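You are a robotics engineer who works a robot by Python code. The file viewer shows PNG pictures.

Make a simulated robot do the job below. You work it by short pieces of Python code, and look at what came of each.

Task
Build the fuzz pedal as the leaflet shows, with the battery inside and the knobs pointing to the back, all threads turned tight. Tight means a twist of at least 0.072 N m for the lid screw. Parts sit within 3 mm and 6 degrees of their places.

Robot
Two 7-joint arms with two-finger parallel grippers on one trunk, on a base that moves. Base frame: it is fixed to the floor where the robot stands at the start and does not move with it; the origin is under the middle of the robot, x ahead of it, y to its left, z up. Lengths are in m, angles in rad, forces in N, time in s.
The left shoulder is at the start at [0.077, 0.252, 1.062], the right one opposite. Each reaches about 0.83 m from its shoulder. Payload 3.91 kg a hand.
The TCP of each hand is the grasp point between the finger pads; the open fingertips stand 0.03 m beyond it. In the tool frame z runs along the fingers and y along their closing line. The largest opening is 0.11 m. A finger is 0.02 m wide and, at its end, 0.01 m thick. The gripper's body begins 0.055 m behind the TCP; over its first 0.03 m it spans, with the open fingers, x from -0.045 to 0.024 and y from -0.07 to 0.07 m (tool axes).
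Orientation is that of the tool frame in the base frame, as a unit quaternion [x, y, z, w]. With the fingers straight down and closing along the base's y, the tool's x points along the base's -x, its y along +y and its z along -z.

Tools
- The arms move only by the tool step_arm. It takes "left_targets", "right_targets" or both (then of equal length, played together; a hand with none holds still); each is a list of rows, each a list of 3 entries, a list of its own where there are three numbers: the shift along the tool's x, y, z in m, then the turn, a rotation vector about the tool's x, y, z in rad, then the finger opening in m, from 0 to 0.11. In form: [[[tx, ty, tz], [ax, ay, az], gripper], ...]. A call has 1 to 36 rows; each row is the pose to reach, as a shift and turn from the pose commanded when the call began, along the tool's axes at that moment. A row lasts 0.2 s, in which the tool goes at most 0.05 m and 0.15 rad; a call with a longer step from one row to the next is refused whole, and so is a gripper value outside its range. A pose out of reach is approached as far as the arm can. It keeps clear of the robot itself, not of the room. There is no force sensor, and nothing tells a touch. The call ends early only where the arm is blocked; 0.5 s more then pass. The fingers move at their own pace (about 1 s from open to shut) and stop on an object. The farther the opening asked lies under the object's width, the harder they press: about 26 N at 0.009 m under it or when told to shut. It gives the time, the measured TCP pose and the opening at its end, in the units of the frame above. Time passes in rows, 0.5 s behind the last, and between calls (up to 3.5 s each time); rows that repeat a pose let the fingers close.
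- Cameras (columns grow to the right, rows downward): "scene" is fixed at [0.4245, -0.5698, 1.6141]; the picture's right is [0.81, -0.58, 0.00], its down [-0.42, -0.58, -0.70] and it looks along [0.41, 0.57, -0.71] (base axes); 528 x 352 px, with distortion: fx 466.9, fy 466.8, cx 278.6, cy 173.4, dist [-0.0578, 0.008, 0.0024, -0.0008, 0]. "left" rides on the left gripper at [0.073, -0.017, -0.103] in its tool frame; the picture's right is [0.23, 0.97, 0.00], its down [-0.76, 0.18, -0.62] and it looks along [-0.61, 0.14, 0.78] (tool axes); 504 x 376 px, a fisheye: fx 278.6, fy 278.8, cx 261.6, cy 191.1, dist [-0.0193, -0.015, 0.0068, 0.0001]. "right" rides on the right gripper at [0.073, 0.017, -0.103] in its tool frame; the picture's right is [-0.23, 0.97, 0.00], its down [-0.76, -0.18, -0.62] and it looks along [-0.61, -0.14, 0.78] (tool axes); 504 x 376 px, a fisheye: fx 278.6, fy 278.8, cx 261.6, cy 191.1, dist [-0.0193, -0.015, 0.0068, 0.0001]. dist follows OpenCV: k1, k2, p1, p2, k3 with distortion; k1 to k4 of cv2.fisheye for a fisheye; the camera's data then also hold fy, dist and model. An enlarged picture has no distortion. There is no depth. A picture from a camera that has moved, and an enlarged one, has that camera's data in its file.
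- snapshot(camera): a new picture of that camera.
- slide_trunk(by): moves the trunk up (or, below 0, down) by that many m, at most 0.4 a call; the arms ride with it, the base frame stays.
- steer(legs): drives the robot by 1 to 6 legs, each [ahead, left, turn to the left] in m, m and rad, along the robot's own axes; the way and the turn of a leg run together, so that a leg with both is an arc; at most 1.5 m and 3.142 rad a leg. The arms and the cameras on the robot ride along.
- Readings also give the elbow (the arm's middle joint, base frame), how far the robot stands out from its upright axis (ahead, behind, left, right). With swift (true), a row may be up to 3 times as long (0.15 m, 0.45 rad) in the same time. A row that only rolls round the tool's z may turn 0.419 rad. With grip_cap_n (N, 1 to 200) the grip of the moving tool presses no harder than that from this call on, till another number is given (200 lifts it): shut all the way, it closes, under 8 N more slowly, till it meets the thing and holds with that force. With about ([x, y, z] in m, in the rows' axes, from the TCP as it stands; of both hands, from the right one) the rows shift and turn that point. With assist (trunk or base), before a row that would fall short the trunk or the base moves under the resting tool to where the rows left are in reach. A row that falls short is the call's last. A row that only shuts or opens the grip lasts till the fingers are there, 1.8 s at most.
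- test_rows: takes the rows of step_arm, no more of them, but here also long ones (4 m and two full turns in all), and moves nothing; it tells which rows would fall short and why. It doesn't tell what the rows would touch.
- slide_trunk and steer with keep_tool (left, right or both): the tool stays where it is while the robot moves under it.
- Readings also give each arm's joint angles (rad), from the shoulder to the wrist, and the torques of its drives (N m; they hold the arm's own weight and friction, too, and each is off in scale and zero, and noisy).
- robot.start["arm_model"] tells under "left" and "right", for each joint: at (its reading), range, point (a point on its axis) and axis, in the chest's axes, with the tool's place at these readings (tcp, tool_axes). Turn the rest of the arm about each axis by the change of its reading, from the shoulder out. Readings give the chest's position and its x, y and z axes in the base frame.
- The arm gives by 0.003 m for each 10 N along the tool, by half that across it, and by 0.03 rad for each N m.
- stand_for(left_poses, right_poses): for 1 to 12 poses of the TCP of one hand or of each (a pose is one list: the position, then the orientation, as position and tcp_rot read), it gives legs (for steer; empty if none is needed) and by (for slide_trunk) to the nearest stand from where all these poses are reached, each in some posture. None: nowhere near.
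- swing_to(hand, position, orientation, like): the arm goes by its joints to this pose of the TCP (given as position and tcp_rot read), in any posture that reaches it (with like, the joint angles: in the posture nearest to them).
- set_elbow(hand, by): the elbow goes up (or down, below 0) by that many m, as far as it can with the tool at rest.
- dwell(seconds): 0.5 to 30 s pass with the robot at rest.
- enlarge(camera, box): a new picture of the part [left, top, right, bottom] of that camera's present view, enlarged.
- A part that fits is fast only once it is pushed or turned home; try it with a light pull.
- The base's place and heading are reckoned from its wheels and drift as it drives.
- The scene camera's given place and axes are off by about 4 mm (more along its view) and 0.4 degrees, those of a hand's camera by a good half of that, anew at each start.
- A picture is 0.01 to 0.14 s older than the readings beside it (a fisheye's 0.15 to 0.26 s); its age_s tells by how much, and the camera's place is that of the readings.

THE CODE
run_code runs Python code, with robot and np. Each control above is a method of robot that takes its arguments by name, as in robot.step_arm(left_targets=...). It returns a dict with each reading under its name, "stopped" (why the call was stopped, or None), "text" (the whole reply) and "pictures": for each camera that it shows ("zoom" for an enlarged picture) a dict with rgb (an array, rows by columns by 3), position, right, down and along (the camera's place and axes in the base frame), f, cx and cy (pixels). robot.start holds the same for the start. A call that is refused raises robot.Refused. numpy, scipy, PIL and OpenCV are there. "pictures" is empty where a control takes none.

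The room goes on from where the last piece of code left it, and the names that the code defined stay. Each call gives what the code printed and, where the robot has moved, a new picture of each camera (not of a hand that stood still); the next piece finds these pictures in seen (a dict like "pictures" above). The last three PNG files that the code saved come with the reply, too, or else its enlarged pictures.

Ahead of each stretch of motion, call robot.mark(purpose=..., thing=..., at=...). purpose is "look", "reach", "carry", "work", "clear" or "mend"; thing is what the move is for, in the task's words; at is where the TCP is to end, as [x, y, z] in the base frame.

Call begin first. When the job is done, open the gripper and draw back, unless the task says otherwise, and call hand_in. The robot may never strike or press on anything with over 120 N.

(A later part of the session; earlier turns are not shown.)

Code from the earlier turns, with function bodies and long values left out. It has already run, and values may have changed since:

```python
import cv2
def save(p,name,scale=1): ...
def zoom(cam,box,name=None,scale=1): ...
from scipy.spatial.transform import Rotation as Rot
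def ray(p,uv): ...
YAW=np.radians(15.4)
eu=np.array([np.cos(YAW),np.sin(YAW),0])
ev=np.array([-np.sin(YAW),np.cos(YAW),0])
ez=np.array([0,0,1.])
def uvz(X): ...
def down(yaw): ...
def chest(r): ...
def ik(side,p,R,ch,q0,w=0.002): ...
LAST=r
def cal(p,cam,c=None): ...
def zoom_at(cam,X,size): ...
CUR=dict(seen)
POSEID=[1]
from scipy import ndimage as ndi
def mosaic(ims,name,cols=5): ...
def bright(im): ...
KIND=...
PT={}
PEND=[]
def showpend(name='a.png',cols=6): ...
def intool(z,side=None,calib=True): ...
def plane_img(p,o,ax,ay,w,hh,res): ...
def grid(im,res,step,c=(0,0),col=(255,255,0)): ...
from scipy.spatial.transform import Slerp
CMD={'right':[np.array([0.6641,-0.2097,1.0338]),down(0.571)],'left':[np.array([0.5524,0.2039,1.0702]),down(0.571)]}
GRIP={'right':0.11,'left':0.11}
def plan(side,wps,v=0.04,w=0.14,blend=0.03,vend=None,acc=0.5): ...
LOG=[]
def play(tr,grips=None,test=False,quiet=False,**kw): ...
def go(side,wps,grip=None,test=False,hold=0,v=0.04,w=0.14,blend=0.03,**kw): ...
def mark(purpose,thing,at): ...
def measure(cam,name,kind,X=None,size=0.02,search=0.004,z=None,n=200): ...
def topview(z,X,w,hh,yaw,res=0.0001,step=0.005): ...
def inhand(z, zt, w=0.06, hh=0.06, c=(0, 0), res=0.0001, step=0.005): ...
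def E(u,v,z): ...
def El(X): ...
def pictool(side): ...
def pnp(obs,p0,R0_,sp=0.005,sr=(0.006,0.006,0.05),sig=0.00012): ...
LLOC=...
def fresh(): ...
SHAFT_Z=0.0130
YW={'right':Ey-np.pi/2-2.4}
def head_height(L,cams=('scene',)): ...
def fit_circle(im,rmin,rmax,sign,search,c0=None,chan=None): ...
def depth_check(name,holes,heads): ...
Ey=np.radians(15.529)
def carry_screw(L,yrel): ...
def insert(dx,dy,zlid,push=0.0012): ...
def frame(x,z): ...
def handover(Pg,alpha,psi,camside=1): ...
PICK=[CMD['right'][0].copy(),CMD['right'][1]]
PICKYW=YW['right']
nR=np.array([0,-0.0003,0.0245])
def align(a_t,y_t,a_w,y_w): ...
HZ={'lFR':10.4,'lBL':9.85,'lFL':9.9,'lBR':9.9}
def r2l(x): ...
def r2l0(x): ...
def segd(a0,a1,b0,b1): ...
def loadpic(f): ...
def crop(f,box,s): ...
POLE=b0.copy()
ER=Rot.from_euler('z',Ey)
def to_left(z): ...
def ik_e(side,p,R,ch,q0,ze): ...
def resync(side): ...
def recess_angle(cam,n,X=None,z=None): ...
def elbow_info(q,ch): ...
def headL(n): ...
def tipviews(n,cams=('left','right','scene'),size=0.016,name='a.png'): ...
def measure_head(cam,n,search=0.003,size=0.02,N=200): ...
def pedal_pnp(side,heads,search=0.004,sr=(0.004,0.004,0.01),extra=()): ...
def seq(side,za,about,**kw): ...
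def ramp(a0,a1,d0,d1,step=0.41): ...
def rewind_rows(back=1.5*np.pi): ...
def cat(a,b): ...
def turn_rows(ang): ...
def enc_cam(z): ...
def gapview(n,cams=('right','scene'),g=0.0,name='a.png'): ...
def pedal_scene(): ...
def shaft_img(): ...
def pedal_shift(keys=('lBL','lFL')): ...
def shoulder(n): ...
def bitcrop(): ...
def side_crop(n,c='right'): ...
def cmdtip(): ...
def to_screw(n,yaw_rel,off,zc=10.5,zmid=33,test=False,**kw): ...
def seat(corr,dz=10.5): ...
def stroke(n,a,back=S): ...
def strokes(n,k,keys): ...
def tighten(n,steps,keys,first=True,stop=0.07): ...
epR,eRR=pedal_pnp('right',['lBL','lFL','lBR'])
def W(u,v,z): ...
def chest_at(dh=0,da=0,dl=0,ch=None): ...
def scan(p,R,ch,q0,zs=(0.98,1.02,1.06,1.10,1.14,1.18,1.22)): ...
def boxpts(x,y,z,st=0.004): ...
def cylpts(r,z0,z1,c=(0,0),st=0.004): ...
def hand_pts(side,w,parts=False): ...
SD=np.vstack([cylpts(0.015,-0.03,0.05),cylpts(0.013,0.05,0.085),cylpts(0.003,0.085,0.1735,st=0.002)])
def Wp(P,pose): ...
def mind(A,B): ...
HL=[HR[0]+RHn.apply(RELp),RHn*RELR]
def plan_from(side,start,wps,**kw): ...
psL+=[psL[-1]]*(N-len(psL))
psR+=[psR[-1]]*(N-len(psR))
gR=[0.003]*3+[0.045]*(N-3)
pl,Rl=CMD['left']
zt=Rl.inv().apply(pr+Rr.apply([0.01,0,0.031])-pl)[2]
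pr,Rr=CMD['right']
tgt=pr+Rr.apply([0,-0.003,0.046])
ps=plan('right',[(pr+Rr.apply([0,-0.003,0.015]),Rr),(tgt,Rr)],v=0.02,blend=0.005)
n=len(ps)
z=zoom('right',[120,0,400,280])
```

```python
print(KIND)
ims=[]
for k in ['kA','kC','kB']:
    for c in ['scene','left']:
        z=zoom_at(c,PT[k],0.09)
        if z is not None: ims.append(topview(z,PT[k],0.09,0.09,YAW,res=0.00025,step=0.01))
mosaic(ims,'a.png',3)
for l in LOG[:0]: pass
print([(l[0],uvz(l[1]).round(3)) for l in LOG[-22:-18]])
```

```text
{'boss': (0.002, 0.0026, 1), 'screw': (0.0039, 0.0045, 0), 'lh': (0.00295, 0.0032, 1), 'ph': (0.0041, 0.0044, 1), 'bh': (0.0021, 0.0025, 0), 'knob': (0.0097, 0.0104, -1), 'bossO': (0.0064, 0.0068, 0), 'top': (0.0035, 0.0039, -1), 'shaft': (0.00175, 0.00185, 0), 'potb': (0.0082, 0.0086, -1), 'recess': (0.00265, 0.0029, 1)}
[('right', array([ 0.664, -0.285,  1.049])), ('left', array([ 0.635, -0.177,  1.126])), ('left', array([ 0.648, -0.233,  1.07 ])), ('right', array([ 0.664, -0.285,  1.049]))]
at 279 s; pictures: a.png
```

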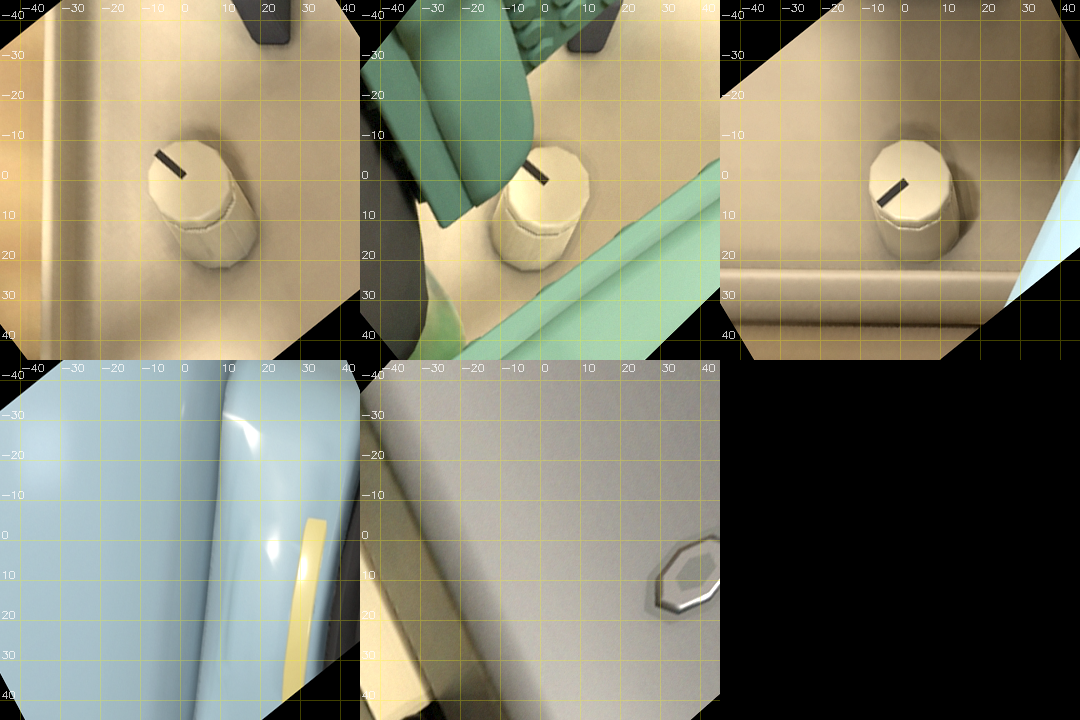

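```python
def tilted(yaw,tilt):
    """hand at table yaw; wrist leans by tilt away from the camera side"""
    return down(YAW+yaw)*Rot.from_rotvec([0,tilt,0])
print((tilted(0,0.3).apply([0,0,-1])@np.c_[eu,ev,ez]).round(3))
ch=chest(LAST)
for yaw in (-10,0,10,20):
    for tl in (15,20,25,30):
        R=tilted(np.radians(yaw),np.radians(tl)); p=W(0.7827,-0.5465,0.832)-R.apply([0,0,0.027]); res=[]
        for ze in (1.02,1.06):
            q,e,pts=ik_e('right',p,R,ch,np.array([1.94,1.14,-1.36,1.65,-1.65,1.62,-2.2]),ze); res.append('%.3f'%segd(pts[1],pts[3],POLE,POLE+[0,0,0.5]))
        print(yaw,tl,res,'err %.4f'%e,q.round(2))
for k,yaw in [('kB',-90),('kA',-45),('kA',0)]:
    q,e,pts=ik_e('right',PT[k]+[0,0,0.02],down(YAW+np.radians(yaw)),ch,np.array([1.94,1.0,-1.36,1.5,-1.65,1.62,-1]),1.04); print(k,yaw,e.round(4),q.round(2),elbow_info(q,ch))
```

```text
[ 0.296 -0.     0.955]
-10 15 ['0.149', '0.149'] err 0.0000 [ 2.08  1.18 -1.59  1.71 -1.37  1.65 -2.13]
-10 20 ['0.159', '0.159'] err 0.0000 [ 2.09  1.14 -1.62  1.63 -1.3   1.7  -2.18]
-10 25 ['0.170', '0.170'] err 0.0000 [ 2.1   1.11 -1.65  1.54 -1.24  1.74 -2.22]
-10 30 ['0.181', '0.182'] err 0.0000 [ 2.11  1.07 -1.68  1.45 -1.17  1.78 -2.27]
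0 15 ['0.156', '0.155'] err 0.0000 [ 2.09  1.16 -1.59  1.71 -1.4   1.69 -2.28]
0 20 ['0.168', '0.167'] err 0.0000 [ 2.09  1.12 -1.62  1.62 -1.34  1.74 -2.32]
0 25 ['0.179', '0.180'] err 0.0000 [ 2.1   1.07 -1.65  1.54 -1.28  1.78 -2.36]
0 30 ['0.191', '0.193'] err 0.0000 [ 2.11  1.03 -1.68  1.45 -1.22  1.83 -2.4 ]
10 15 ['0.161', '0.161'] err 0.0000 [ 2.09  1.14 -1.6   1.71 -1.43  1.71 -2.43]
10 20 ['0.174', '0.174'] err 0.0000 [ 2.1   1.09 -1.62  1.63 -1.37  1.77 -2.46]
10 25 ['0.187', '0.188'] err 0.0000 [ 2.1   1.05 -1.65  1.55 -1.32  1.82 -2.49]
10 30 ['0.200', '0.201'] err 0.0000 [ 2.11  1.   -1.69  1.46 -1.27  1.87 -2.53]
20 15 ['0.166', '0.165'] err 0.0000 [ 2.09  1.13 -1.6   1.73 -1.46  1.74 -2.58]
20 20 ['0.180', '0.180'] err 0.0000 [ 2.1   1.08 -1.62  1.65 -1.41  1.8  -2.6 ]
20 25 ['0.193', '0.194'] err 0.0000 [ 2.1   1.02 -1.65  1.57 -1.37  1.85 -2.63]
20 30 ['0.206', '0.208'] err 0.0000 [ 2.11  0.97 -1.69  1.48 -1.33  1.91 -2.65]
kB -90 0.0 [ 2.01  0.68 -1.35  0.85 -1.74  1.62 -1.11] elbow [ 0.693 -0.623  1.04 ] lowest 0.963 pole 0.275
kA -45 0.0 [ 2.03  0.57 -1.46  1.45 -1.66  1.61 -1.18] elbow [ 0.701 -0.587  1.04 ] lowest 0.966 pole 0.295
kA 0 0.0 [ 2.03  0.57 -1.46  1.45 -1.66  1.61 -1.97] elbow [ 0.701 -0.587  1.04 ] lowest 0.966 pole 0.295
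at 279 s; pictures: none, as the robot has not moved
```

```python
pL0,RL0=CMD['left']; pR0,RR0=CMD['right']
SDR=RR0.inv().apply(Wp(SD,CMD['left'])-pR0)
LREST=(W(0.665,0.03,1.06),RL0)
psL=[(pL0,RL0)]+plan('left',[(pL0-RL0.apply([0,0,0.085]),RL0),(W(0.675,-0.10,1.135),RL0),LREST],v=0.04,blend=0.025)
PUT=[PICK[0]+W(0.004,0,0),PICK[1]]
mid=Slerp([0,1],Rot.concatenate([RR0,PUT[1]]))(0.75)
psR=[(pR0,RR0)]*5+plan('right',[(W(0.775,-0.37,0.97),mid),(PUT[0]+[0,0,0.05],PUT[1]),(PUT[0]+[0,0,0.010],PUT[1])],v=0.035,blend=0.03)
N=max(len(psL),len(psR)); psL+=[psL[-1]]*(N-len(psL)); psR+=[psR[-1]]*(N-len(psR)); q=np.array(LAST['right_joint angles'])
for i in range(N):
    A=Wp(SDR,psR[i]); q=ik('right',*psR[i],ch,q)[0]; Lp_=Wp(hand_pts('left',0.056),psL[i])
    print(i,'driver-left %.3f hands %.3f'%(mind(A,Lp_),mind(Wp(hand_pts('right',0.027),psR[i]),Lp_)),'driver low %.3f'%A[:,2].min(),'max v at u>.76 %.3f'%max([-1]+list((A@ev)[A@eu>0.76])),elbow_info(q,ch))
play({'left':psL,'right':psR},{'left':0.056},test=True)
```

```text
0 driver-left 0.013 hands 0.011 driver low 0.900 max v at u>.76 -1.000 elbow [ 0.667 -0.686  1.084] lowest 1.009 pole 0.229
1 driver-left 0.013 hands 0.021 driver low 0.900 max v at u>.76 -1.000 elbow [ 0.667 -0.686  1.084] lowest 1.009 pole 0.229
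2 driver-left 0.013 hands 0.048 driver low 0.900 max v at u>.76 -1.000 elbow [ 0.667 -0.686  1.084] lowest 1.009 pole 0.229
3 driver-left 0.017 hands 0.065 driver low 0.900 max v at u>.76 -1.000 elbow [ 0.667 -0.686  1.084] lowest 1.009 pole 0.229
4 driver-left 0.039 hands 0.093 driver low 0.900 max v at u>.76 -1.000 elbow [ 0.667 -0.686  1.084] lowest 1.009 pole 0.229
5 driver-left 0.063 hands 0.127 driver low 0.899 max v at u>.76 -1.000 elbow [ 0.666 -0.688  1.088] lowest 1.013 pole 0.227
6 driver-left 0.096 hands 0.164 driver low 0.897 max v at u>.76 -1.000 elbow [ 0.662 -0.692  1.098] lowest 1.022 pole 0.223
7 driver-left 0.137 hands 0.201 driver low 0.896 max v at u>.76 -1.000 elbow [ 0.658 -0.696  1.11 ] lowest 1.033 pole 0.219
8 driver-left 0.181 hands 0.236 driver low 0.897 max v at u>.76 -0.320 elbow [ 0.655 -0.698  1.12 ] lowest 1.043 pole 0.217
9 driver-left 0.221 hands 0.263 driver low 0.899 max v at u>.76 -0.281 elbow [ 0.654 -0.698  1.129] lowest 1.051 pole 0.215
10 driver-left 0.256 hands 0.280 driver low 0.902 max v at u>.76 -0.259 elbow [ 0.653 -0.697  1.137] lowest 1.058 pole 0.216
11 driver-left 0.285 hands 0.288 driver low 0.903 max v at u>.76 -0.275 elbow [ 0.653 -0.694  1.142] lowest 1.064 pole 0.219
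12 driver-left 0.312 hands 0.291 driver low 0.894 max v at u>.76 -0.293 elbow [ 0.657 -0.688  1.143] lowest 1.064 pole 0.224
13 driver-left 0.340 hands 0.298 driver low 0.877 max v at u>.76 -0.308 elbow [ 0.662 -0.68   1.139] lowest 1.061 pole 0.231
14 driver-left 0.357 hands 0.299 driver low 0.854 max v at u>.76 -0.313 elbow [ 0.666 -0.676  1.132] lowest 1.053 pole 0.235
15 driver-left 0.364 hands 0.300 driver low 0.839 max v at u>.76 -0.313 elbow [ 0.667 -0.675  1.126] lowest 1.047 pole 0.237
16 driver-left 0.367 hands 0.300 driver low 0.833 max v at u>.76 -0.313 elbow [ 0.668 -0.674  1.123] lowest 1.044 pole 0.237
17 rows; every row is in reach
at 279 s; pictures: scene
```

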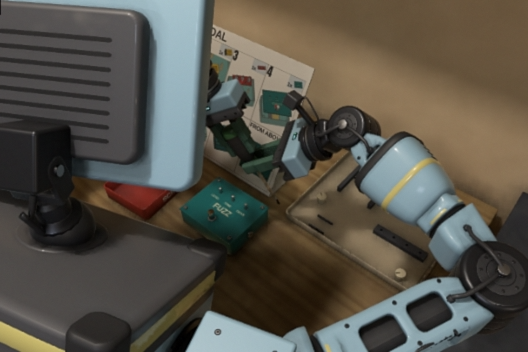

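```python
mark('carry','screwdriver',PUT[0])
r=play({'left':psL+[psL[-1]]*2,'right':psR+[psR[-1]]*2},{'left':0.056}); YW['right']=PICKYW
print(elbow_info(LAST['right_joint angles'],chest(LAST)))
fresh()
z=zoom('right',[120,0,400,280]); z['cam']='right'; z['pose']=POSEID[0]
save(inhand(z,nR[2],0.12,0.16,c=(0.01,0),res=0.0002,step=0.01),'a.png')
z=zoom_at('scene',PUT[0]+[0,0,-0.02],0.2); save(z,'b.png')
```

```text
left t 283.6 pos [0.6322 0.2043 1.06  ] err mm [-1.  -1.2  0. ] rot mrad [-1.  3.  0.] grip 0.0557 q [2.18, 0.841, -1.162, 1.73, -1.218, 1.583, -2.032] elbow [0.384 0.247 1.096] tq [12.52, -2.33, 10.84, 1.44, 0.21, -0.43, 0.26] chestz 1.0814
right t 283.6 pos [ 0.8714 -0.1737  0.8697] err mm [-0.8  0.8 -1. ] rot mrad [ 4.  2. -2.] grip 0.0267 q [2.398, 0.834, -1.967, 1.824, -1.438, 1.339, -0.333] elbow [ 0.668 -0.671  1.127] tq [18.48, -2.12, 7.43, -2.69, 0.11, -0.13, 0.03] chestz 1.0814
elbow [ 0.669 -0.672  1.126] lowest 1.046 pole 0.239
at 284 s; pictures: scene, right, left, a.png, b.png
```

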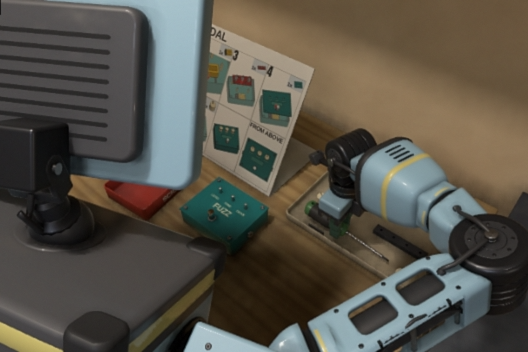

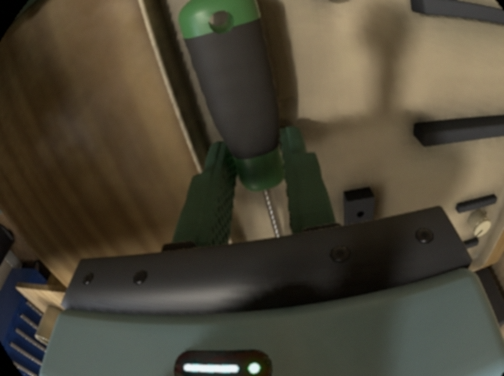

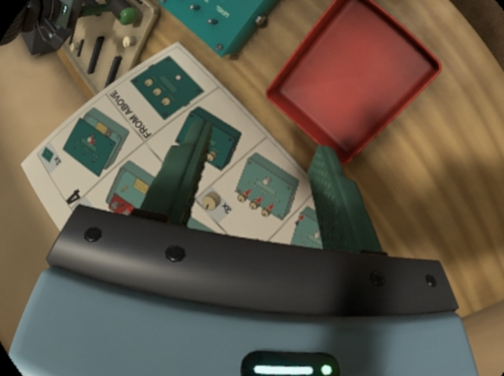

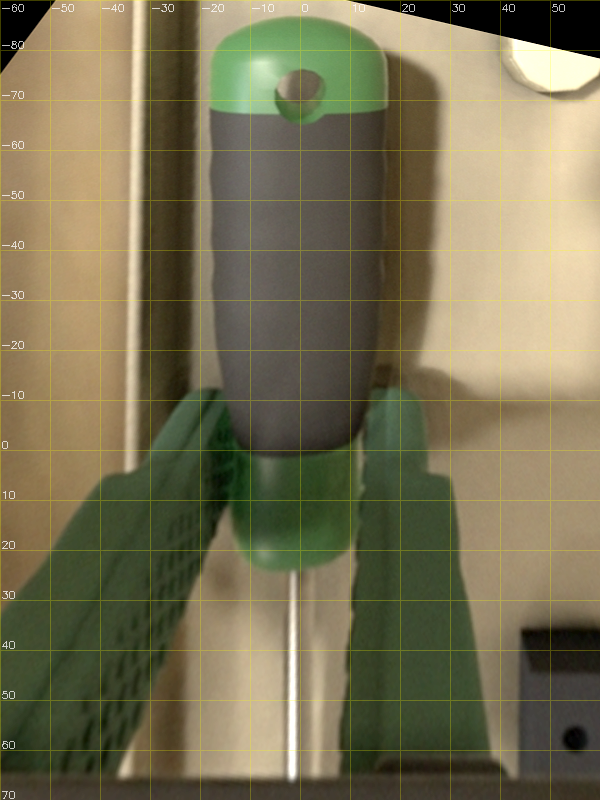

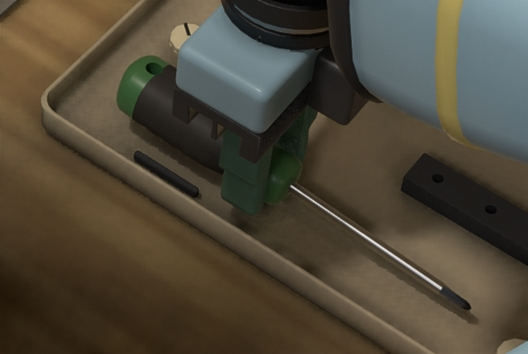

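```python
X=W(0.79,-0.41,0.827)
z=zoom_at('scene',X,0.24); a=topview(z,X,0.26,0.08,YAW,res=0.00025,step=0.01)
X2=W(0.79,-0.41,0.8425); b=topview(z,X2,0.26,0.08,YAW,res=0.00025,step=0.01)
s=dict(robot.start['pictures']['scene']); s['cam']='scene'; s['pose']=-5
c=topview(s,W(0.79,-0.41,0.8325),0.26,0.08,YAW,res=0.00025,step=0.01)
save(np.vstack([a,b,c]),'a.png')
```

```text
at 284 s; pictures: a.png
```

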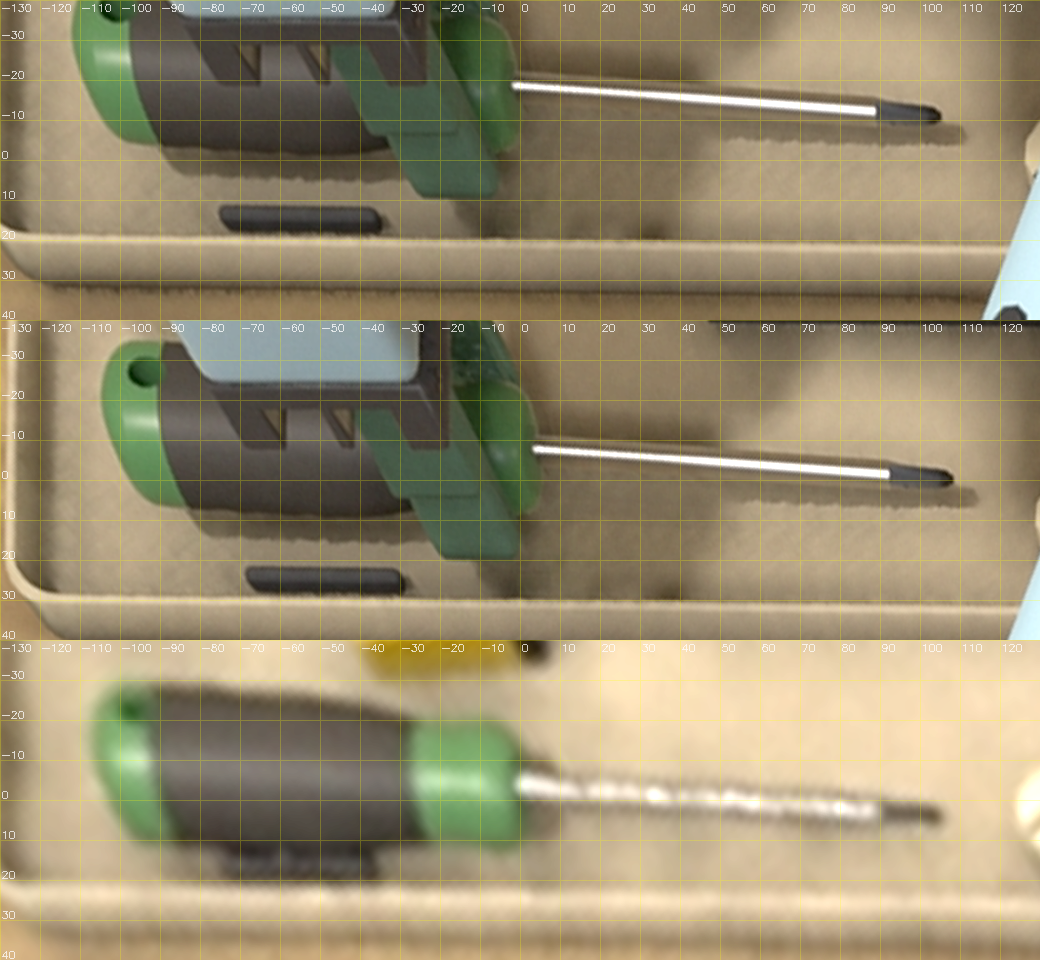

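```python
p0,R=CMD['right']; c=W(-0.0037,0.002,0)
ps=[(p0+c*0.7+[0,0,-0.002],R),(p0+c+[0,0,-0.006],R),(p0+c+[0,0,-0.0095],R),(p0+c+[0,0,-0.0103],R),(p0+c+[0,0,-0.0103],R)]
play({'right':ps+[ps[-1]]},{'right':[0.0]*5+[0.033]})
fresh(); z=zoom_at('scene',PUT[0]+[0,0,-0.02],0.2); save(z,'b.png')
```

```text
right t 285.1 pos [ 0.8685 -0.1722  0.8609] err mm [0.4 1.4 0.5] rot mrad [ 4.  2. -3.] grip 0.0324 q [2.382, 0.833, -1.97, 1.836, -1.456, 1.323, -0.316] elbow [ 0.666 -0.673  1.121] tq [16.97, -2.41, 6.87, -2.09, 0.02, -0.13, 0.06] chestz 1.0814
at 285 s; pictures: scene, right, b.png
```

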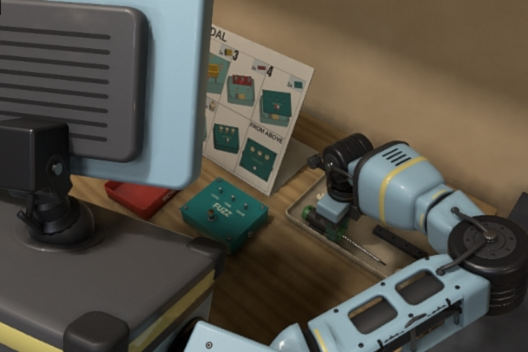

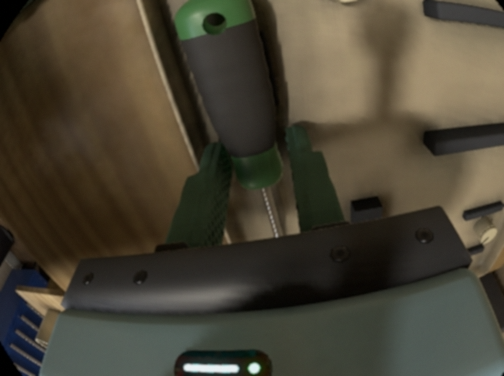

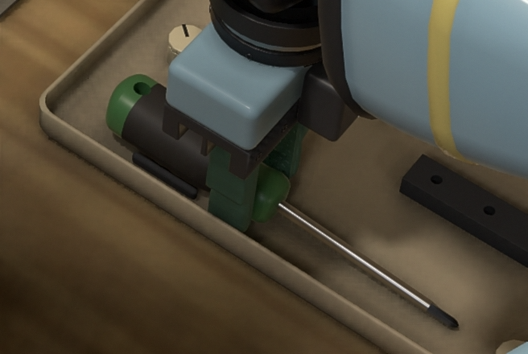

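```python
p0,R=CMD['right']; yA=YAW+np.radians(-43)
hov=np.r_[PT['kA'][:2],0.884]
wps=[(p0+W(-0.001,0,0.042),R),(np.r_[(0.35*p0+0.65*hov)[:2],0.905],down(0.35*YW['right']+0.65*yA)),(hov,down(yA))]
mark('reach','knob',np.r_[hov[:2],0.858])
go('right',wps,hold=2,v=0.035,blend=0.015); YW['right']=yA
print(elbow_info(LAST['right_joint angles'],chest(LAST)))
fresh(); PEND.clear()
o=measure('right','kA','knob',size=0.036,search=0.005); showpend('b.png')
tp,tR=pictool('right'); zt=tp[2]-0.8399
save(inhand(o and zoom_at('right',PT['kA'],0.05),zt,0.06,0.05,res=0.0001),'a.png'); print(zt)
```

```text
right t 287.6 pos [ 0.9023 -0.0769  0.8848] err mm [0.6 1.9 0.8] rot mrad [-1.  2. -3.] grip 0.0324 q [2.309, 0.548, -1.854, 1.436, -1.386, 1.412, -1.234] elbow [ 0.698 -0.58   1.118] tq [21.23, -0.37, 6.62, -2.6, 0.02, -0.22, 0.17] chestz 1.0818
elbow [ 0.7   -0.58   1.118] lowest 1.039 pole 0.298
0.04320144573234408
at 288 s; pictures: scene, right, b.png, a.png
```

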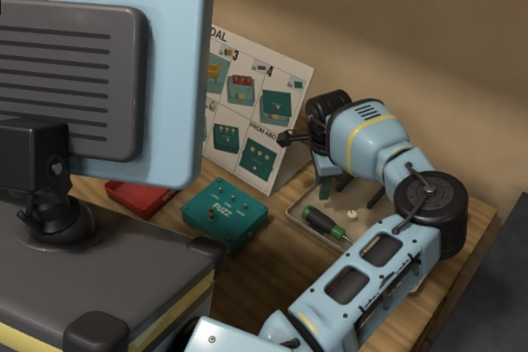

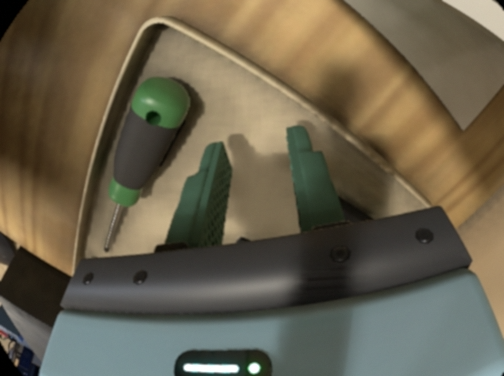

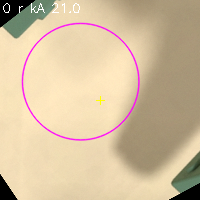

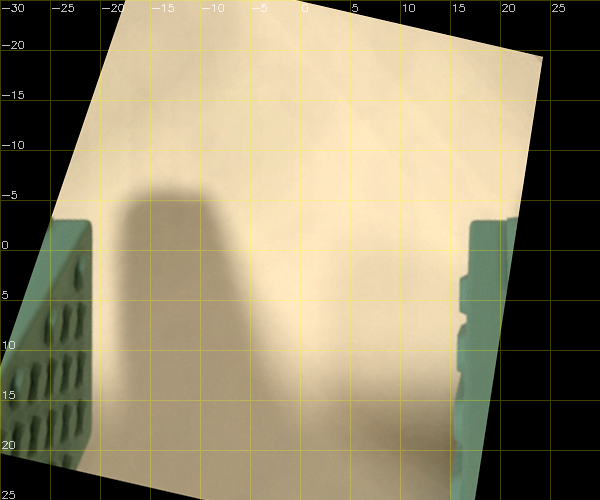

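```python
z=zoom('scene',[280,170,400,260]); save(z,'a.png',2)
save(CUR['right'],'b.png',2); save(CUR['left'],'c.png',2)
print(LAST['text'])
```

```text
time_s: 287.6
left_position: [0.6322, 0.2042, 1.0601]
left_tcp_rot: [-0.336, 0.911, -0.225, 0.079]
left_grip_width: 0.0557
left_joint angles: [2.178, 0.841, -1.162, 1.731, -1.218, 1.583, -2.032]
left_joint torques: [12.28, -1.82, 11.03, 1.88, 0.2, -0.46, 0.27]
left_elbow: [0.3042, 0.3403, 1.0955]
right_position: [0.9023, -0.0769, 0.8848]
right_tcp_rot: [0.24, 0.971, -0.001, -0.001]
right_grip_width: 0.0324
right_joint angles: [2.309, 0.548, -1.854, 1.436, -1.386, 1.412, -1.234]
right_joint torques: [21.23, -0.37, 6.62, -2.6, 0.02, -0.22, 0.17]
right_elbow: [0.8272, -0.3733, 1.1181]
right joints allow a turn about the tool's z of: [4.363, -1.745]
trunk travel left (down, up): [-0.33, 0.184]
robot x, y, heading: [0.3014, -0.2391, 0.569]
stands out: [0.654, 0.31, 0.559, 0.477]
chest position: [0.3492, -0.2049, 1.0818]
chest axes: [[0.7158, 0.4598, -0.5255], [-0.5404, 0.8414, 0.0], [0.4421, 0.284, 0.8508]]
at 288 s; pictures: a.png, b.png, c.png
```

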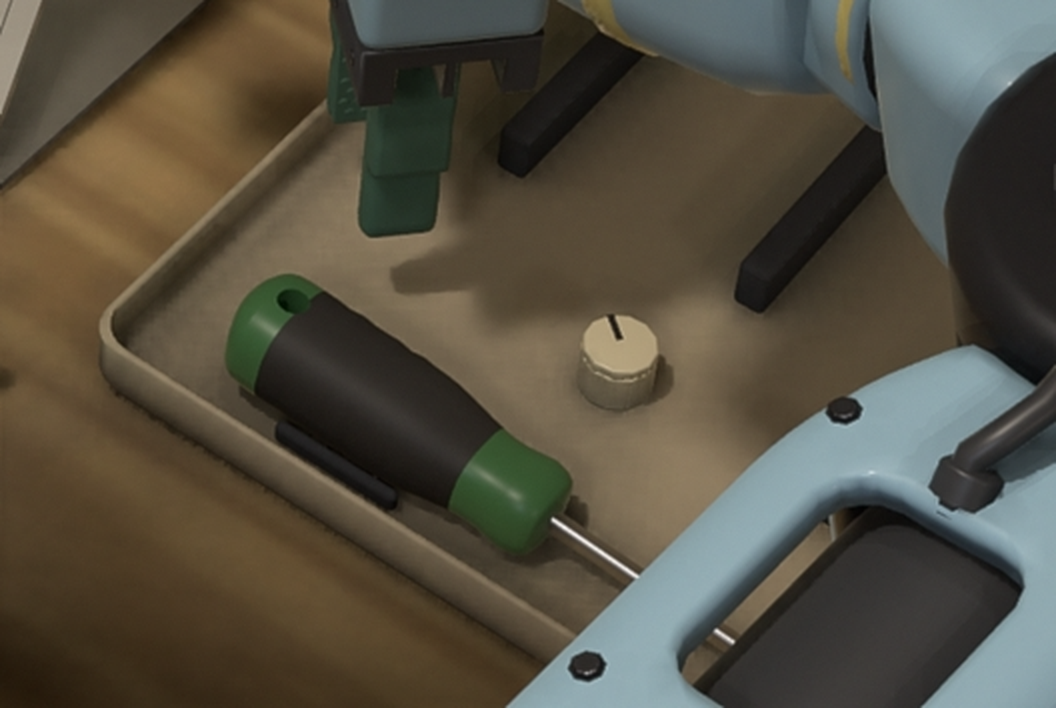

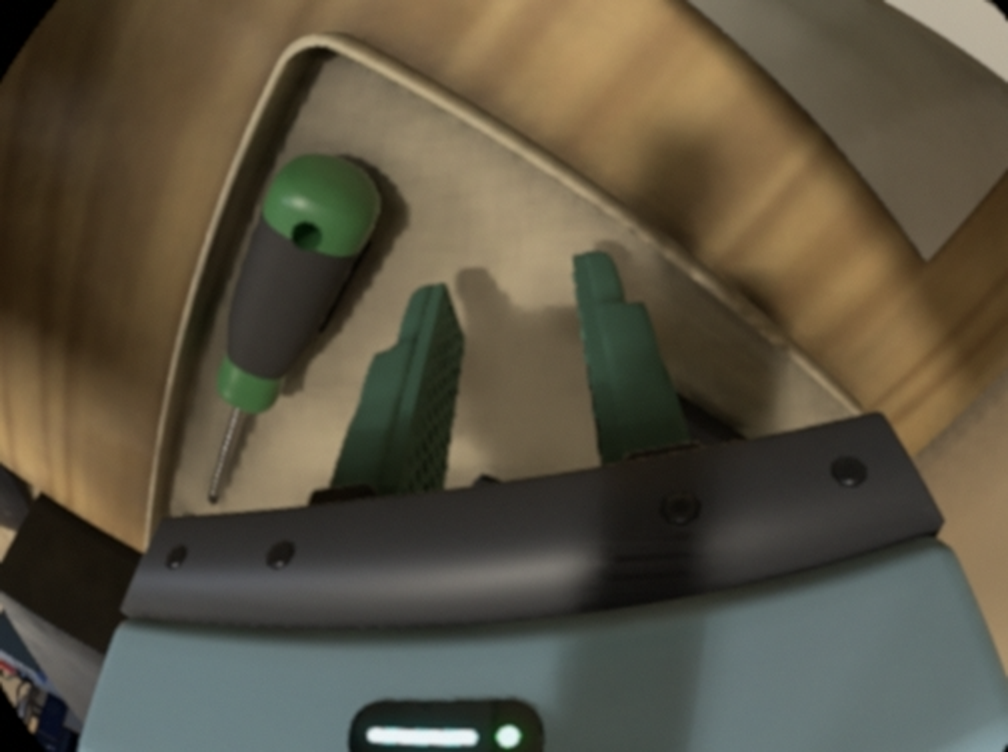

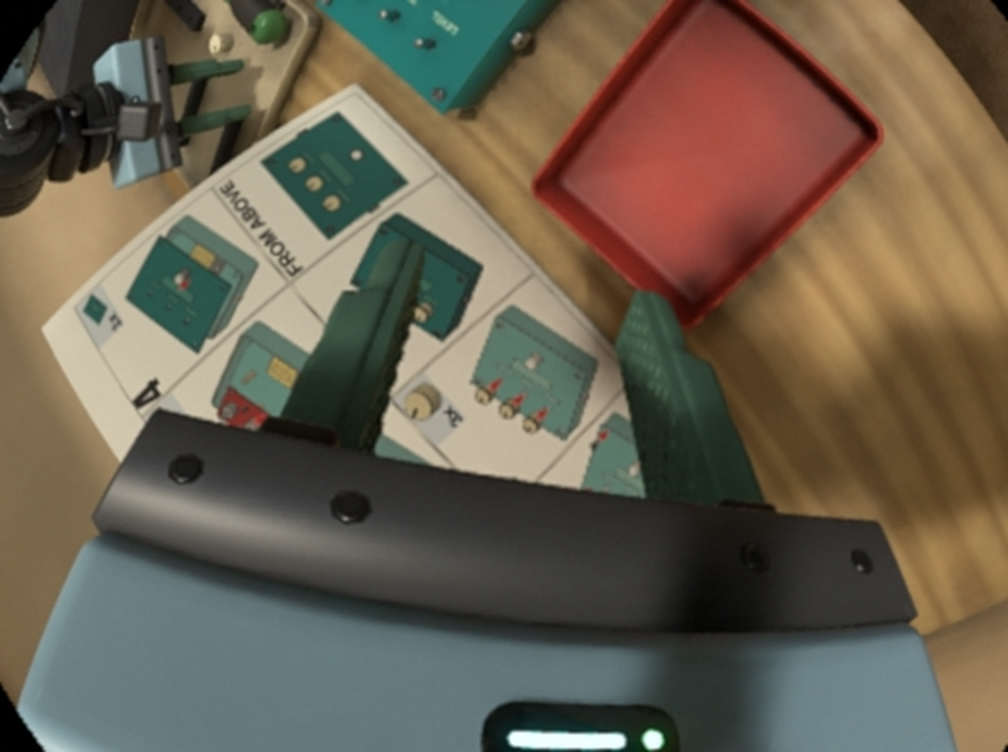

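```python
PEND.clear()
pc=cal(CUR['scene'],'scene'); o_,d_=ray(pc,np.array([280+620/1056*120,170+344/708*90])); Xk=o_+d_*(0.8399-o_[2])/d_[2]; print(uvz(Xk))
oa=measure('scene','kA','knob',X=Xk,size=0.036,search=0.005); print('scene',uvz(oa['X']))
ob=measure('left','kA','knob',X=Xk,size=0.036,search=0.008); print('left',uvz(ob['X']))
for n in ['lFL','lBL','lBR','lFR']:
    o=measure_head('scene',n,0.004); print(n,El(o['X']).round(1))
showpend('b.png')
X=W(0.82,-0.39,0.8399); z=zoom_at('scene',X,0.2); a=topview(z,X,0.22,0.16,YAW,res=0.00025,step=0.01); save(a,'a.png')
```

```text
[ 0.8456 -0.394   0.8399]
scene [ 0.8474 -0.3968  0.8399]
left [ 0.8464 -0.3974  0.8399]
lFL [-49.8  62.5   7.4]
lBL [50.3 62.7  7.4]
lBR [ 50.2 -62.4   7.4]
lFR [-49.8 -62.5   7.4]
at 288 s; pictures: b.png, a.png
```

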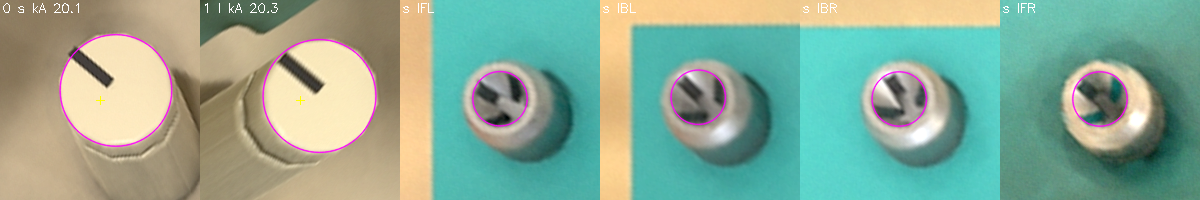

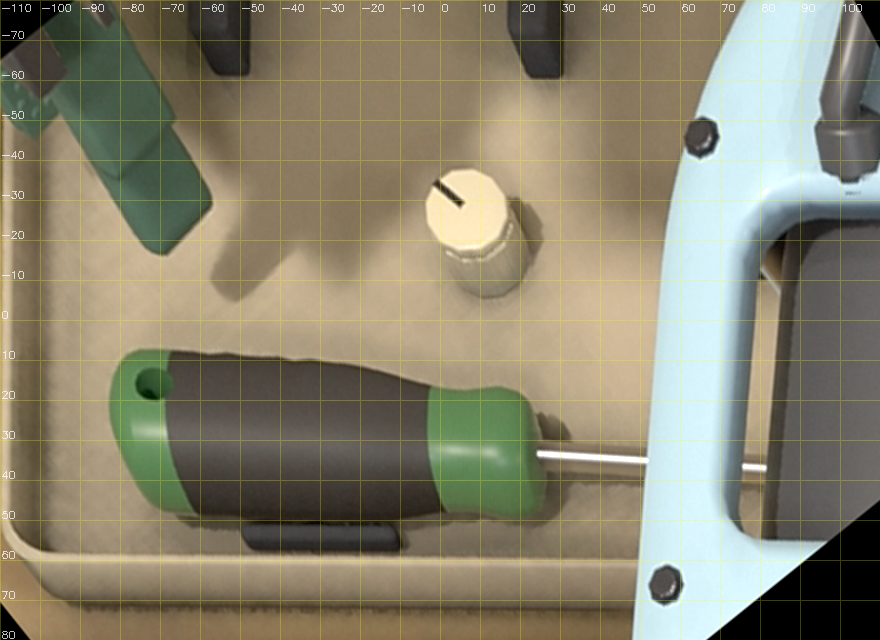

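```python
PT['kA']=oa['X'].copy(); hov=np.r_[PT['kA'][:2],0.882]
mark('mend','knob',np.r_[hov[:2],0.858])
go('right',[(hov,down(yA))],hold=2,v=0.035)
print(elbow_info(LAST['right_joint angles'],chest(LAST)))
def knob_look(k):
    fresh(); PEND.clear()
    o=measure('right',k,'knob',size=0.036,search=0.006); tp,tR=pictool('right')
    o_,d_=ray(intool(o['z']),o['uv']); n_=tR.inv().apply(ez); s=((0.8399-(CMD['right'][0][2]+tp[2]+LAST['right_position'][2])/3)-o_@n_)/(d_@n_); Xt=o_+s*d_
    print('knob top in tool mm',(Xt*1000).round(1),'dia',round(o['r']*2000,2))
    save(np.hstack([inhand(zoom_at('right',PT[k],0.05),Xt[2],0.06,0.04,res=0.0001),cv2.resize(o['im'],(400,400))]),'a.png'); return Xt
Xt=knob_look('kA')
```

```text
right t 289.1 pos [ 0.9221 -0.1563  0.8825] err mm [-0.3  1.2  0.5] rot mrad [-1.  2. -3.] grip 0.0324 q [2.325, 0.768, -1.861, 1.583, -1.426, 1.422, -1.302] elbow [ 0.681 -0.648  1.112] tq [18.84, -2.09, 6.89, -2.91, 0.1, -0.02, 0.1] chestz 1.0818
elbow [ 0.68  -0.651  1.115] lowest 1.037 pole 0.256
knob top in tool mm [-0.1 -0.9 42.3] dia 20.32
at 289 s; pictures: scene, right, a.png
```

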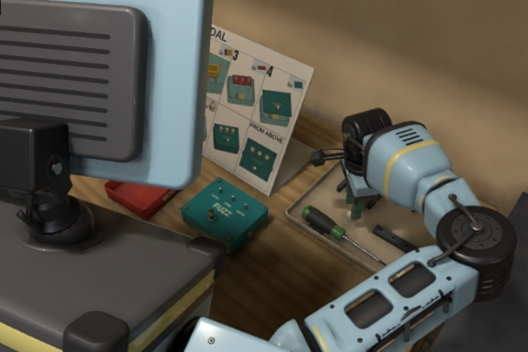

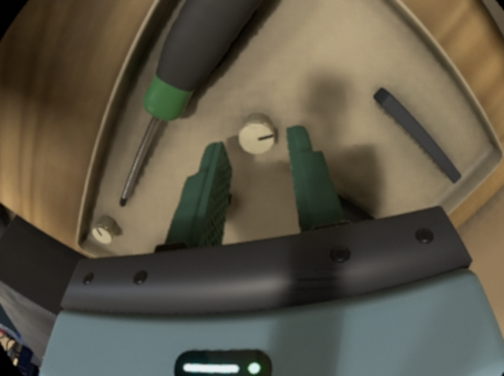

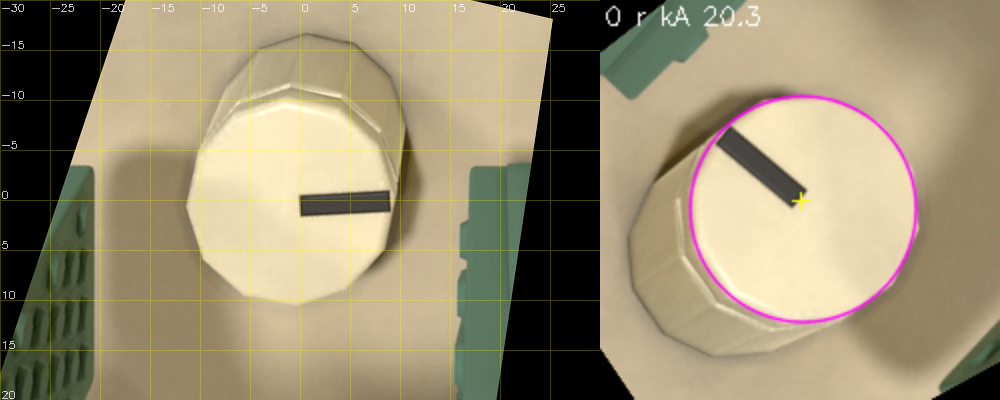

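```python
def pick_knob(k,Xt,yaw,zg=0.8585):
    p0,R=CMD['right']; c=R.apply([Xt[0],Xt[1]+0.0005,0]); tgt=np.r_[(p0+c)[:2],zg]; R2=down(yaw)
    mark('reach','knob',tgt)
    ps=plan('right',[(np.r_[tgt[:2],p0[2]-0.008],R2),(tgt,R2)],v=0.012,w=0.14,blend=0.003); n=len(ps)
    play({'right':ps+[ps[-1]]*2},{'right':[GRIP['right']]*(n+1)+[0.0]}); YW['right']=yaw
    fresh()
yA=YAW+np.radians(-55); pick_knob('kA',Xt,yA)
zt=CMD['right'][0][2]-0.8399
z=zoom_at('right',PT['kA'],0.05); save(inhand(z,zt,0.05,0.04,res=0.00007),'a.png'); print(zt)
```

```text
right t 291.1 pos [ 0.9221 -0.1573  0.8576] err mm [-0.1  0.6 -0.9] rot mrad [-1.  3. -5.] grip 0.0197 q [2.286, 0.761, -1.892, 1.578, -1.447, 1.365, -1.091] elbow [ 0.682 -0.647  1.108] tq [19.17, -1.48, 7.08, -2.01, 0.1, -0.15, 0.11] chestz 1.0845
0.01860000000000006
at 291 s; pictures: scene, right, a.png
```

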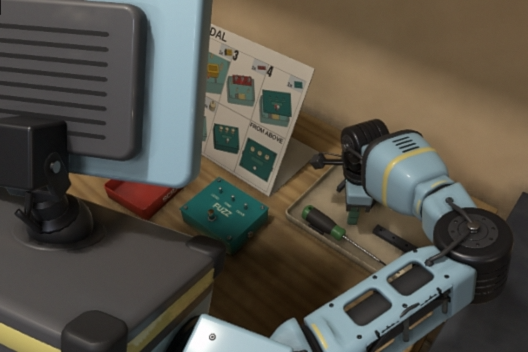

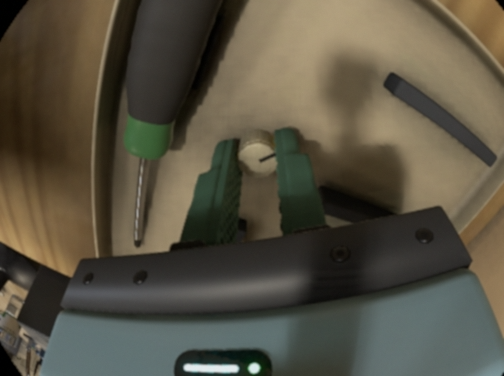

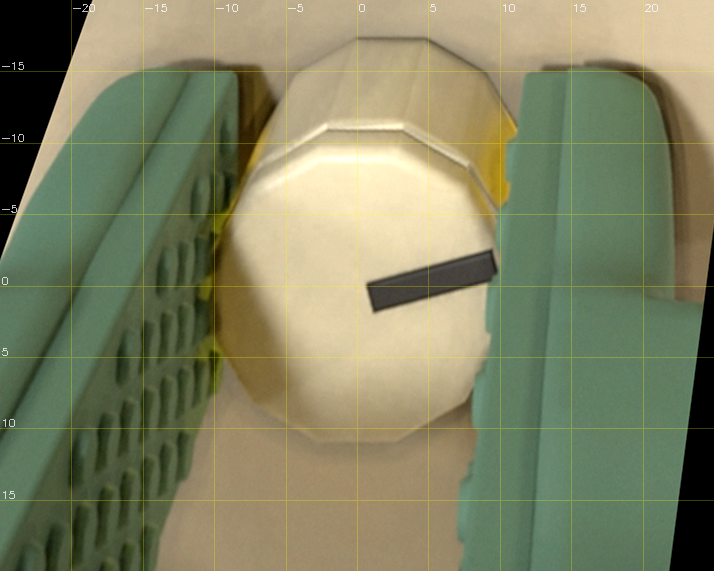

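```python
def knob_inhand(zt,Rk=None,show=None,c0=(0,0)):
    """centre of the top and pointer direction in the tool frame; Rk: knob axes (z down) in the tool frame"""
    Rk=Rot.identity() if Rk is None else Rk; X0=np.array([c0[0],c0[1],zt]); p,R=CMD['right']; z=zoom_at('right',p+R.apply(X0),0.036)
    rt,dn=Rk.apply([0,1,0]),Rk.apply([-1,0,0]); res=0.00007; im=plane_img(intool(z),X0,rt,dn,0.028,0.028,res); n=im.shape[0]
    g=im.astype(float).mean(2); yy,xx=np.mgrid[:n,:n]; rr=np.hypot(xx-n/2,yy-n/2)*res; top=np.median(g[rr<0.006])
    sat=im[...,1].astype(float)-im[...,0]; m=(g<0.55*top)&(rr<0.0115)&(sat<8); lab,k=ndi.label(ndi.binary_opening(m,iterations=3))
    best=min(range(1,k+1),key=lambda j:rr[lab==j].min()+(1 if (lab==j).sum()<1200 else 0)); P=np.c_[xx[lab==best],yy[lab==best]].astype(float); mu=P.mean(0)
    w,V=np.linalg.eigh(np.cov((P-mu).T)); d=V[:,1]*np.sign(V[:,1]@(mu-n/2))
    t=(P-mu)@d; s=(P-mu)@np.array([-d[1],d[0]]); keep=(t>t.min()+0.0008/res)&(t<t.min()+0.0070/res); sl=np.polyfit(t[keep],s[keep],1)[0]; d=d+sl*np.array([-d[1],d[0]]); d/=np.linalg.norm(d)
    c=mu+d*(np.percentile(t,0.5)-0.001/res)
    C=X0+(c[0]-n/2)*res*rt+(c[1]-n/2)*res*dn; D=d[0]*rt+d[1]*dn
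    im=bright(im); cv2.circle(im,(int(c[0]*16),int(c[1]*16)),int(0.0103/res*16),(255,0,255),1,cv2.LINE_AA,4); cv2.line(im,tuple(c.astype(int).tolist()),tuple((c+d*0.013/res).astype(int).tolist()),(255,0,0),1,cv2.LINE_AA)
    print('knob top in tool',(C*1000).round(2),'pointer deg from y',np.degrees(np.arctan2(-d[1],d[0])).round(1)); return C,D,im
KC,KD,im=knob_inhand(zt); save(im,'b.png')
SH_TOP=16.0
def knob_pose(n,zb,yaw,KB):
    """TCP pose with the knob's bottom centre KB (tool frame) zb mm above the boss plane on shaft n"""
    R=down(yaw) if np.isscalar(yaw) else yaw; return E(*(LLOC[n][:2]*1000),zb)-R.apply(KB),R
KB=KC+[0,0,0.016]; yP=Ey-np.pi/2-np.arctan2(KD[0],KD[1]); print(np.degrees(yP-Ey))
p0,R=CMD['right']; hov,Rh=knob_pose('p2',SH_TOP+6,yP,KB)
mark('carry','knob',knob_pose('p2',4,yP,KB)[0])
go('right',[(p0+[0,0,0.045],R),(np.r_[(0.7*p0+0.3*hov)[:2],0.93],down(0.7*yA+0.3*yP)),(np.r_[(0.1*p0+0.9*hov)[:2],0.93],down(0.1*yA+0.9*yP)),(hov,Rh)],hold=2,v=0.04,blend=0.02); YW['right']=yP
print(elbow_info(LAST['right_joint angles'],chest(LAST)))
fresh(); PEND.clear()
for n in ['lBL','lFL','lBR','lFR']: measure_head('right',n,0.004)
for n in ['p1','p3']: measure('right',n,'shaft',X=E(*(LLOC[n]*1000+[0,0,3+SHAFT_Z*1000])),size=0.014,search=0.003)
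showpend('a.png'); print(SHAFT_Z)
```

```text
knob top in tool [-1.07 -0.1  18.6 ] pointer deg from y 14.9
-104.8586624815348
right t 293.8 pos [0.7274 0.0061 0.9161] err mm [-0.5  0.7 -1.1] rot mrad [4. 4. 1.] grip 0.0196 q [2.428, 0.272, -1.848, 1.672, -1.29, 1.353, 0.314] elbow [ 0.693 -0.493  1.164] tq [18.72, 0.37, 6.47, -4.04, 0.07, -0.14, 0.1] chestz 1.082
elbow [ 0.694 -0.492  1.162] lowest 1.081 pole 0.329
0.013
at 294 s; pictures: scene, right, b.png, a.png
```

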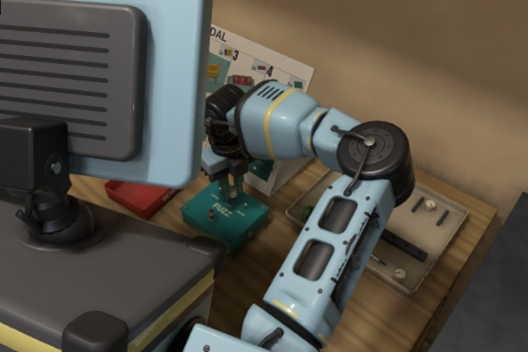

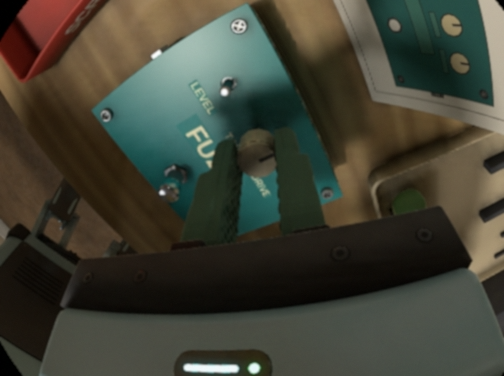

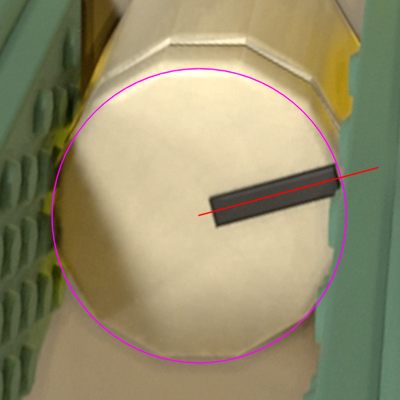

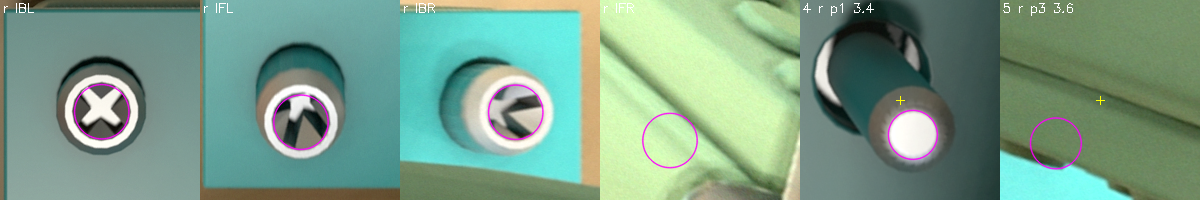

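```python
def solve_pedal(idx):
    ob=[]
    for i in idx:
        o=PEND[i]; n=o['name']; ob.append((LLOC[n]+[0,0,(HZ[n] if n in HZ else SH_TOP)/1000],o['z'],o['uv']))
    tp,tR=pictool('right'); return pnp(ob,tR.inv().apply(E(0,0,0)-tp),tR.inv()*Rot.from_euler('z',Ey),sr=(0.004,0.004,0.01),sp=0.002)
def knob_report(n):
    d=eRR.inv().apply(KB-epR)*1000-np.r_[LLOC[n][:2]*1000,0]; D=eRR.inv().apply(KD); ax=eRR.inv().apply(KA)
    print('knob bottom rel shaft (u,v), height',d.round(2),'pointer deg',np.degrees(np.arctan2(D[1],D[0])).round(1),'axis',ax.round(4)); return d
def side_views(n,cams=('scene','left'),zc=20,name='a.png',w=0.04,hh=0.05):
    ims=[]; Xs=E(*(LLOC[n][:2]*1000),zc)
    for c in cams:
        z=zoom_at(c,Xs,0.05)
        if z is None: continue
        q=cal(z,c); d=Xs-q['position']; el=np.arctan2(-d[2],np.linalg.norm(d[:2])); d[2]=0; d/=np.linalg.norm(d); rt=np.cross(d,ez); print(c,'right(u,v)=',ER.inv().apply(rt)[:2].round(2),'elev',np.degrees(el).round())
        ims.append(grid(bright(plane_img(q,Xs,rt,-ez,w,hh,0.00008)),0.00008,0.005,(0,-(zc-3)/1000)))
    save(np.hstack(ims),name)
KA=np.array([0,0,1.0])
epR,eRR=solve_pedal([0,1,2]); knob_report('p2')
epR,eRR=solve_pedal([0,1,2,4]); d=knob_report('p2')
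side_views('p2')
```

```text
pnp res mm [0.01 0.01 0.01] dx [-0.3 -0.9 -1.6 -0.5 -0.2  0.6] sd [0.1 0.1 0.2 2.7 3.4 1.1]
knob bottom rel shaft (u,v), height [ 0.06 -0.42 19.62] pointer deg 0.1 axis [-0.0015  0.0044 -1.    ]
pnp res mm [0.29 0.16 0.17 0.6 ] dx [-0.3 -1.  -1.7 -8.1  8.6  0. ] sd [0.1 0.1 0.2 2.4 3.  1. ]
knob bottom rel shaft (u,v), height [ 0.34 -0.31 19.3 ] pointer deg 0.1 axis [-0.0112 -0.0021 -0.9999]
scene right(u,v)= [ 0.73 -0.68] elev 48.0
left right(u,v)= [-0.88 -0.48] elev 48.0
at 294 s; pictures: a.png
```

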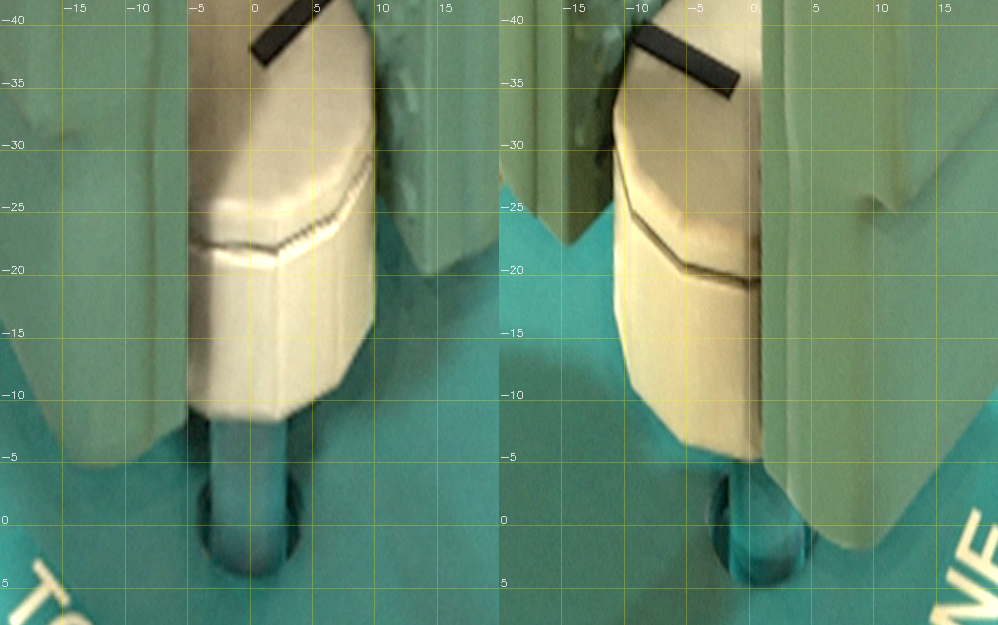

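```python
KH=0.0177; KC=np.array([0.0,0.0002,0.0167]); KB=KC+[0,0,KH]
def nudge(du,dv,dzs,grip=None):
    p0,R=CMD['right']; c=ER.apply([du/1000,dv/1000,0]); ps=[(p0+c+[0,0,-d/1000],R) for d in dzs]
    return play({'right':ps},None if grip is None else {'right':grip})
nudge(-1.2,-1.1,[1,2.5,5,8,8,8])
fresh(); PEND.clear()
for n in ['lBL','lFL','lBR']: measure_head('right',n,0.004)
epR,eRR=solve_pedal([0,1,2]); knob_report('p2'); showpend('b.png')
side_views('p2',zc=14)
```

```text
right t 295.1 pos [0.7252 0.0055 0.9075] err mm [-1.8  1.5 -1.7] rot mrad [1. 4. 2.] grip 0.0196 q [2.416, 0.272, -1.857, 1.679, -1.304, 1.342, 0.321] elbow [ 0.694 -0.49   1.161] tq [19.57, 0.5, 7.06, -2.88, 0.08, -0.3, 0.02] chestz 1.082
pnp res mm [0.01 0.01 0.01] dx [ 0.3 -0.2 -0.4 -1.  -0.7  1.5] sd [0.1 0.1 0.2 2.7 3.4 1.1]
knob bottom rel shaft (u,v), height [-0.71 -0.01 11.48] pointer deg 0.3 axis [-0.004  0.003 -1.   ]
scene right(u,v)= [ 0.73 -0.68] elev 48.0
left right(u,v)= [-0.88 -0.48] elev 49.0
at 295 s; pictures: scene, right, b.png, a.png
```

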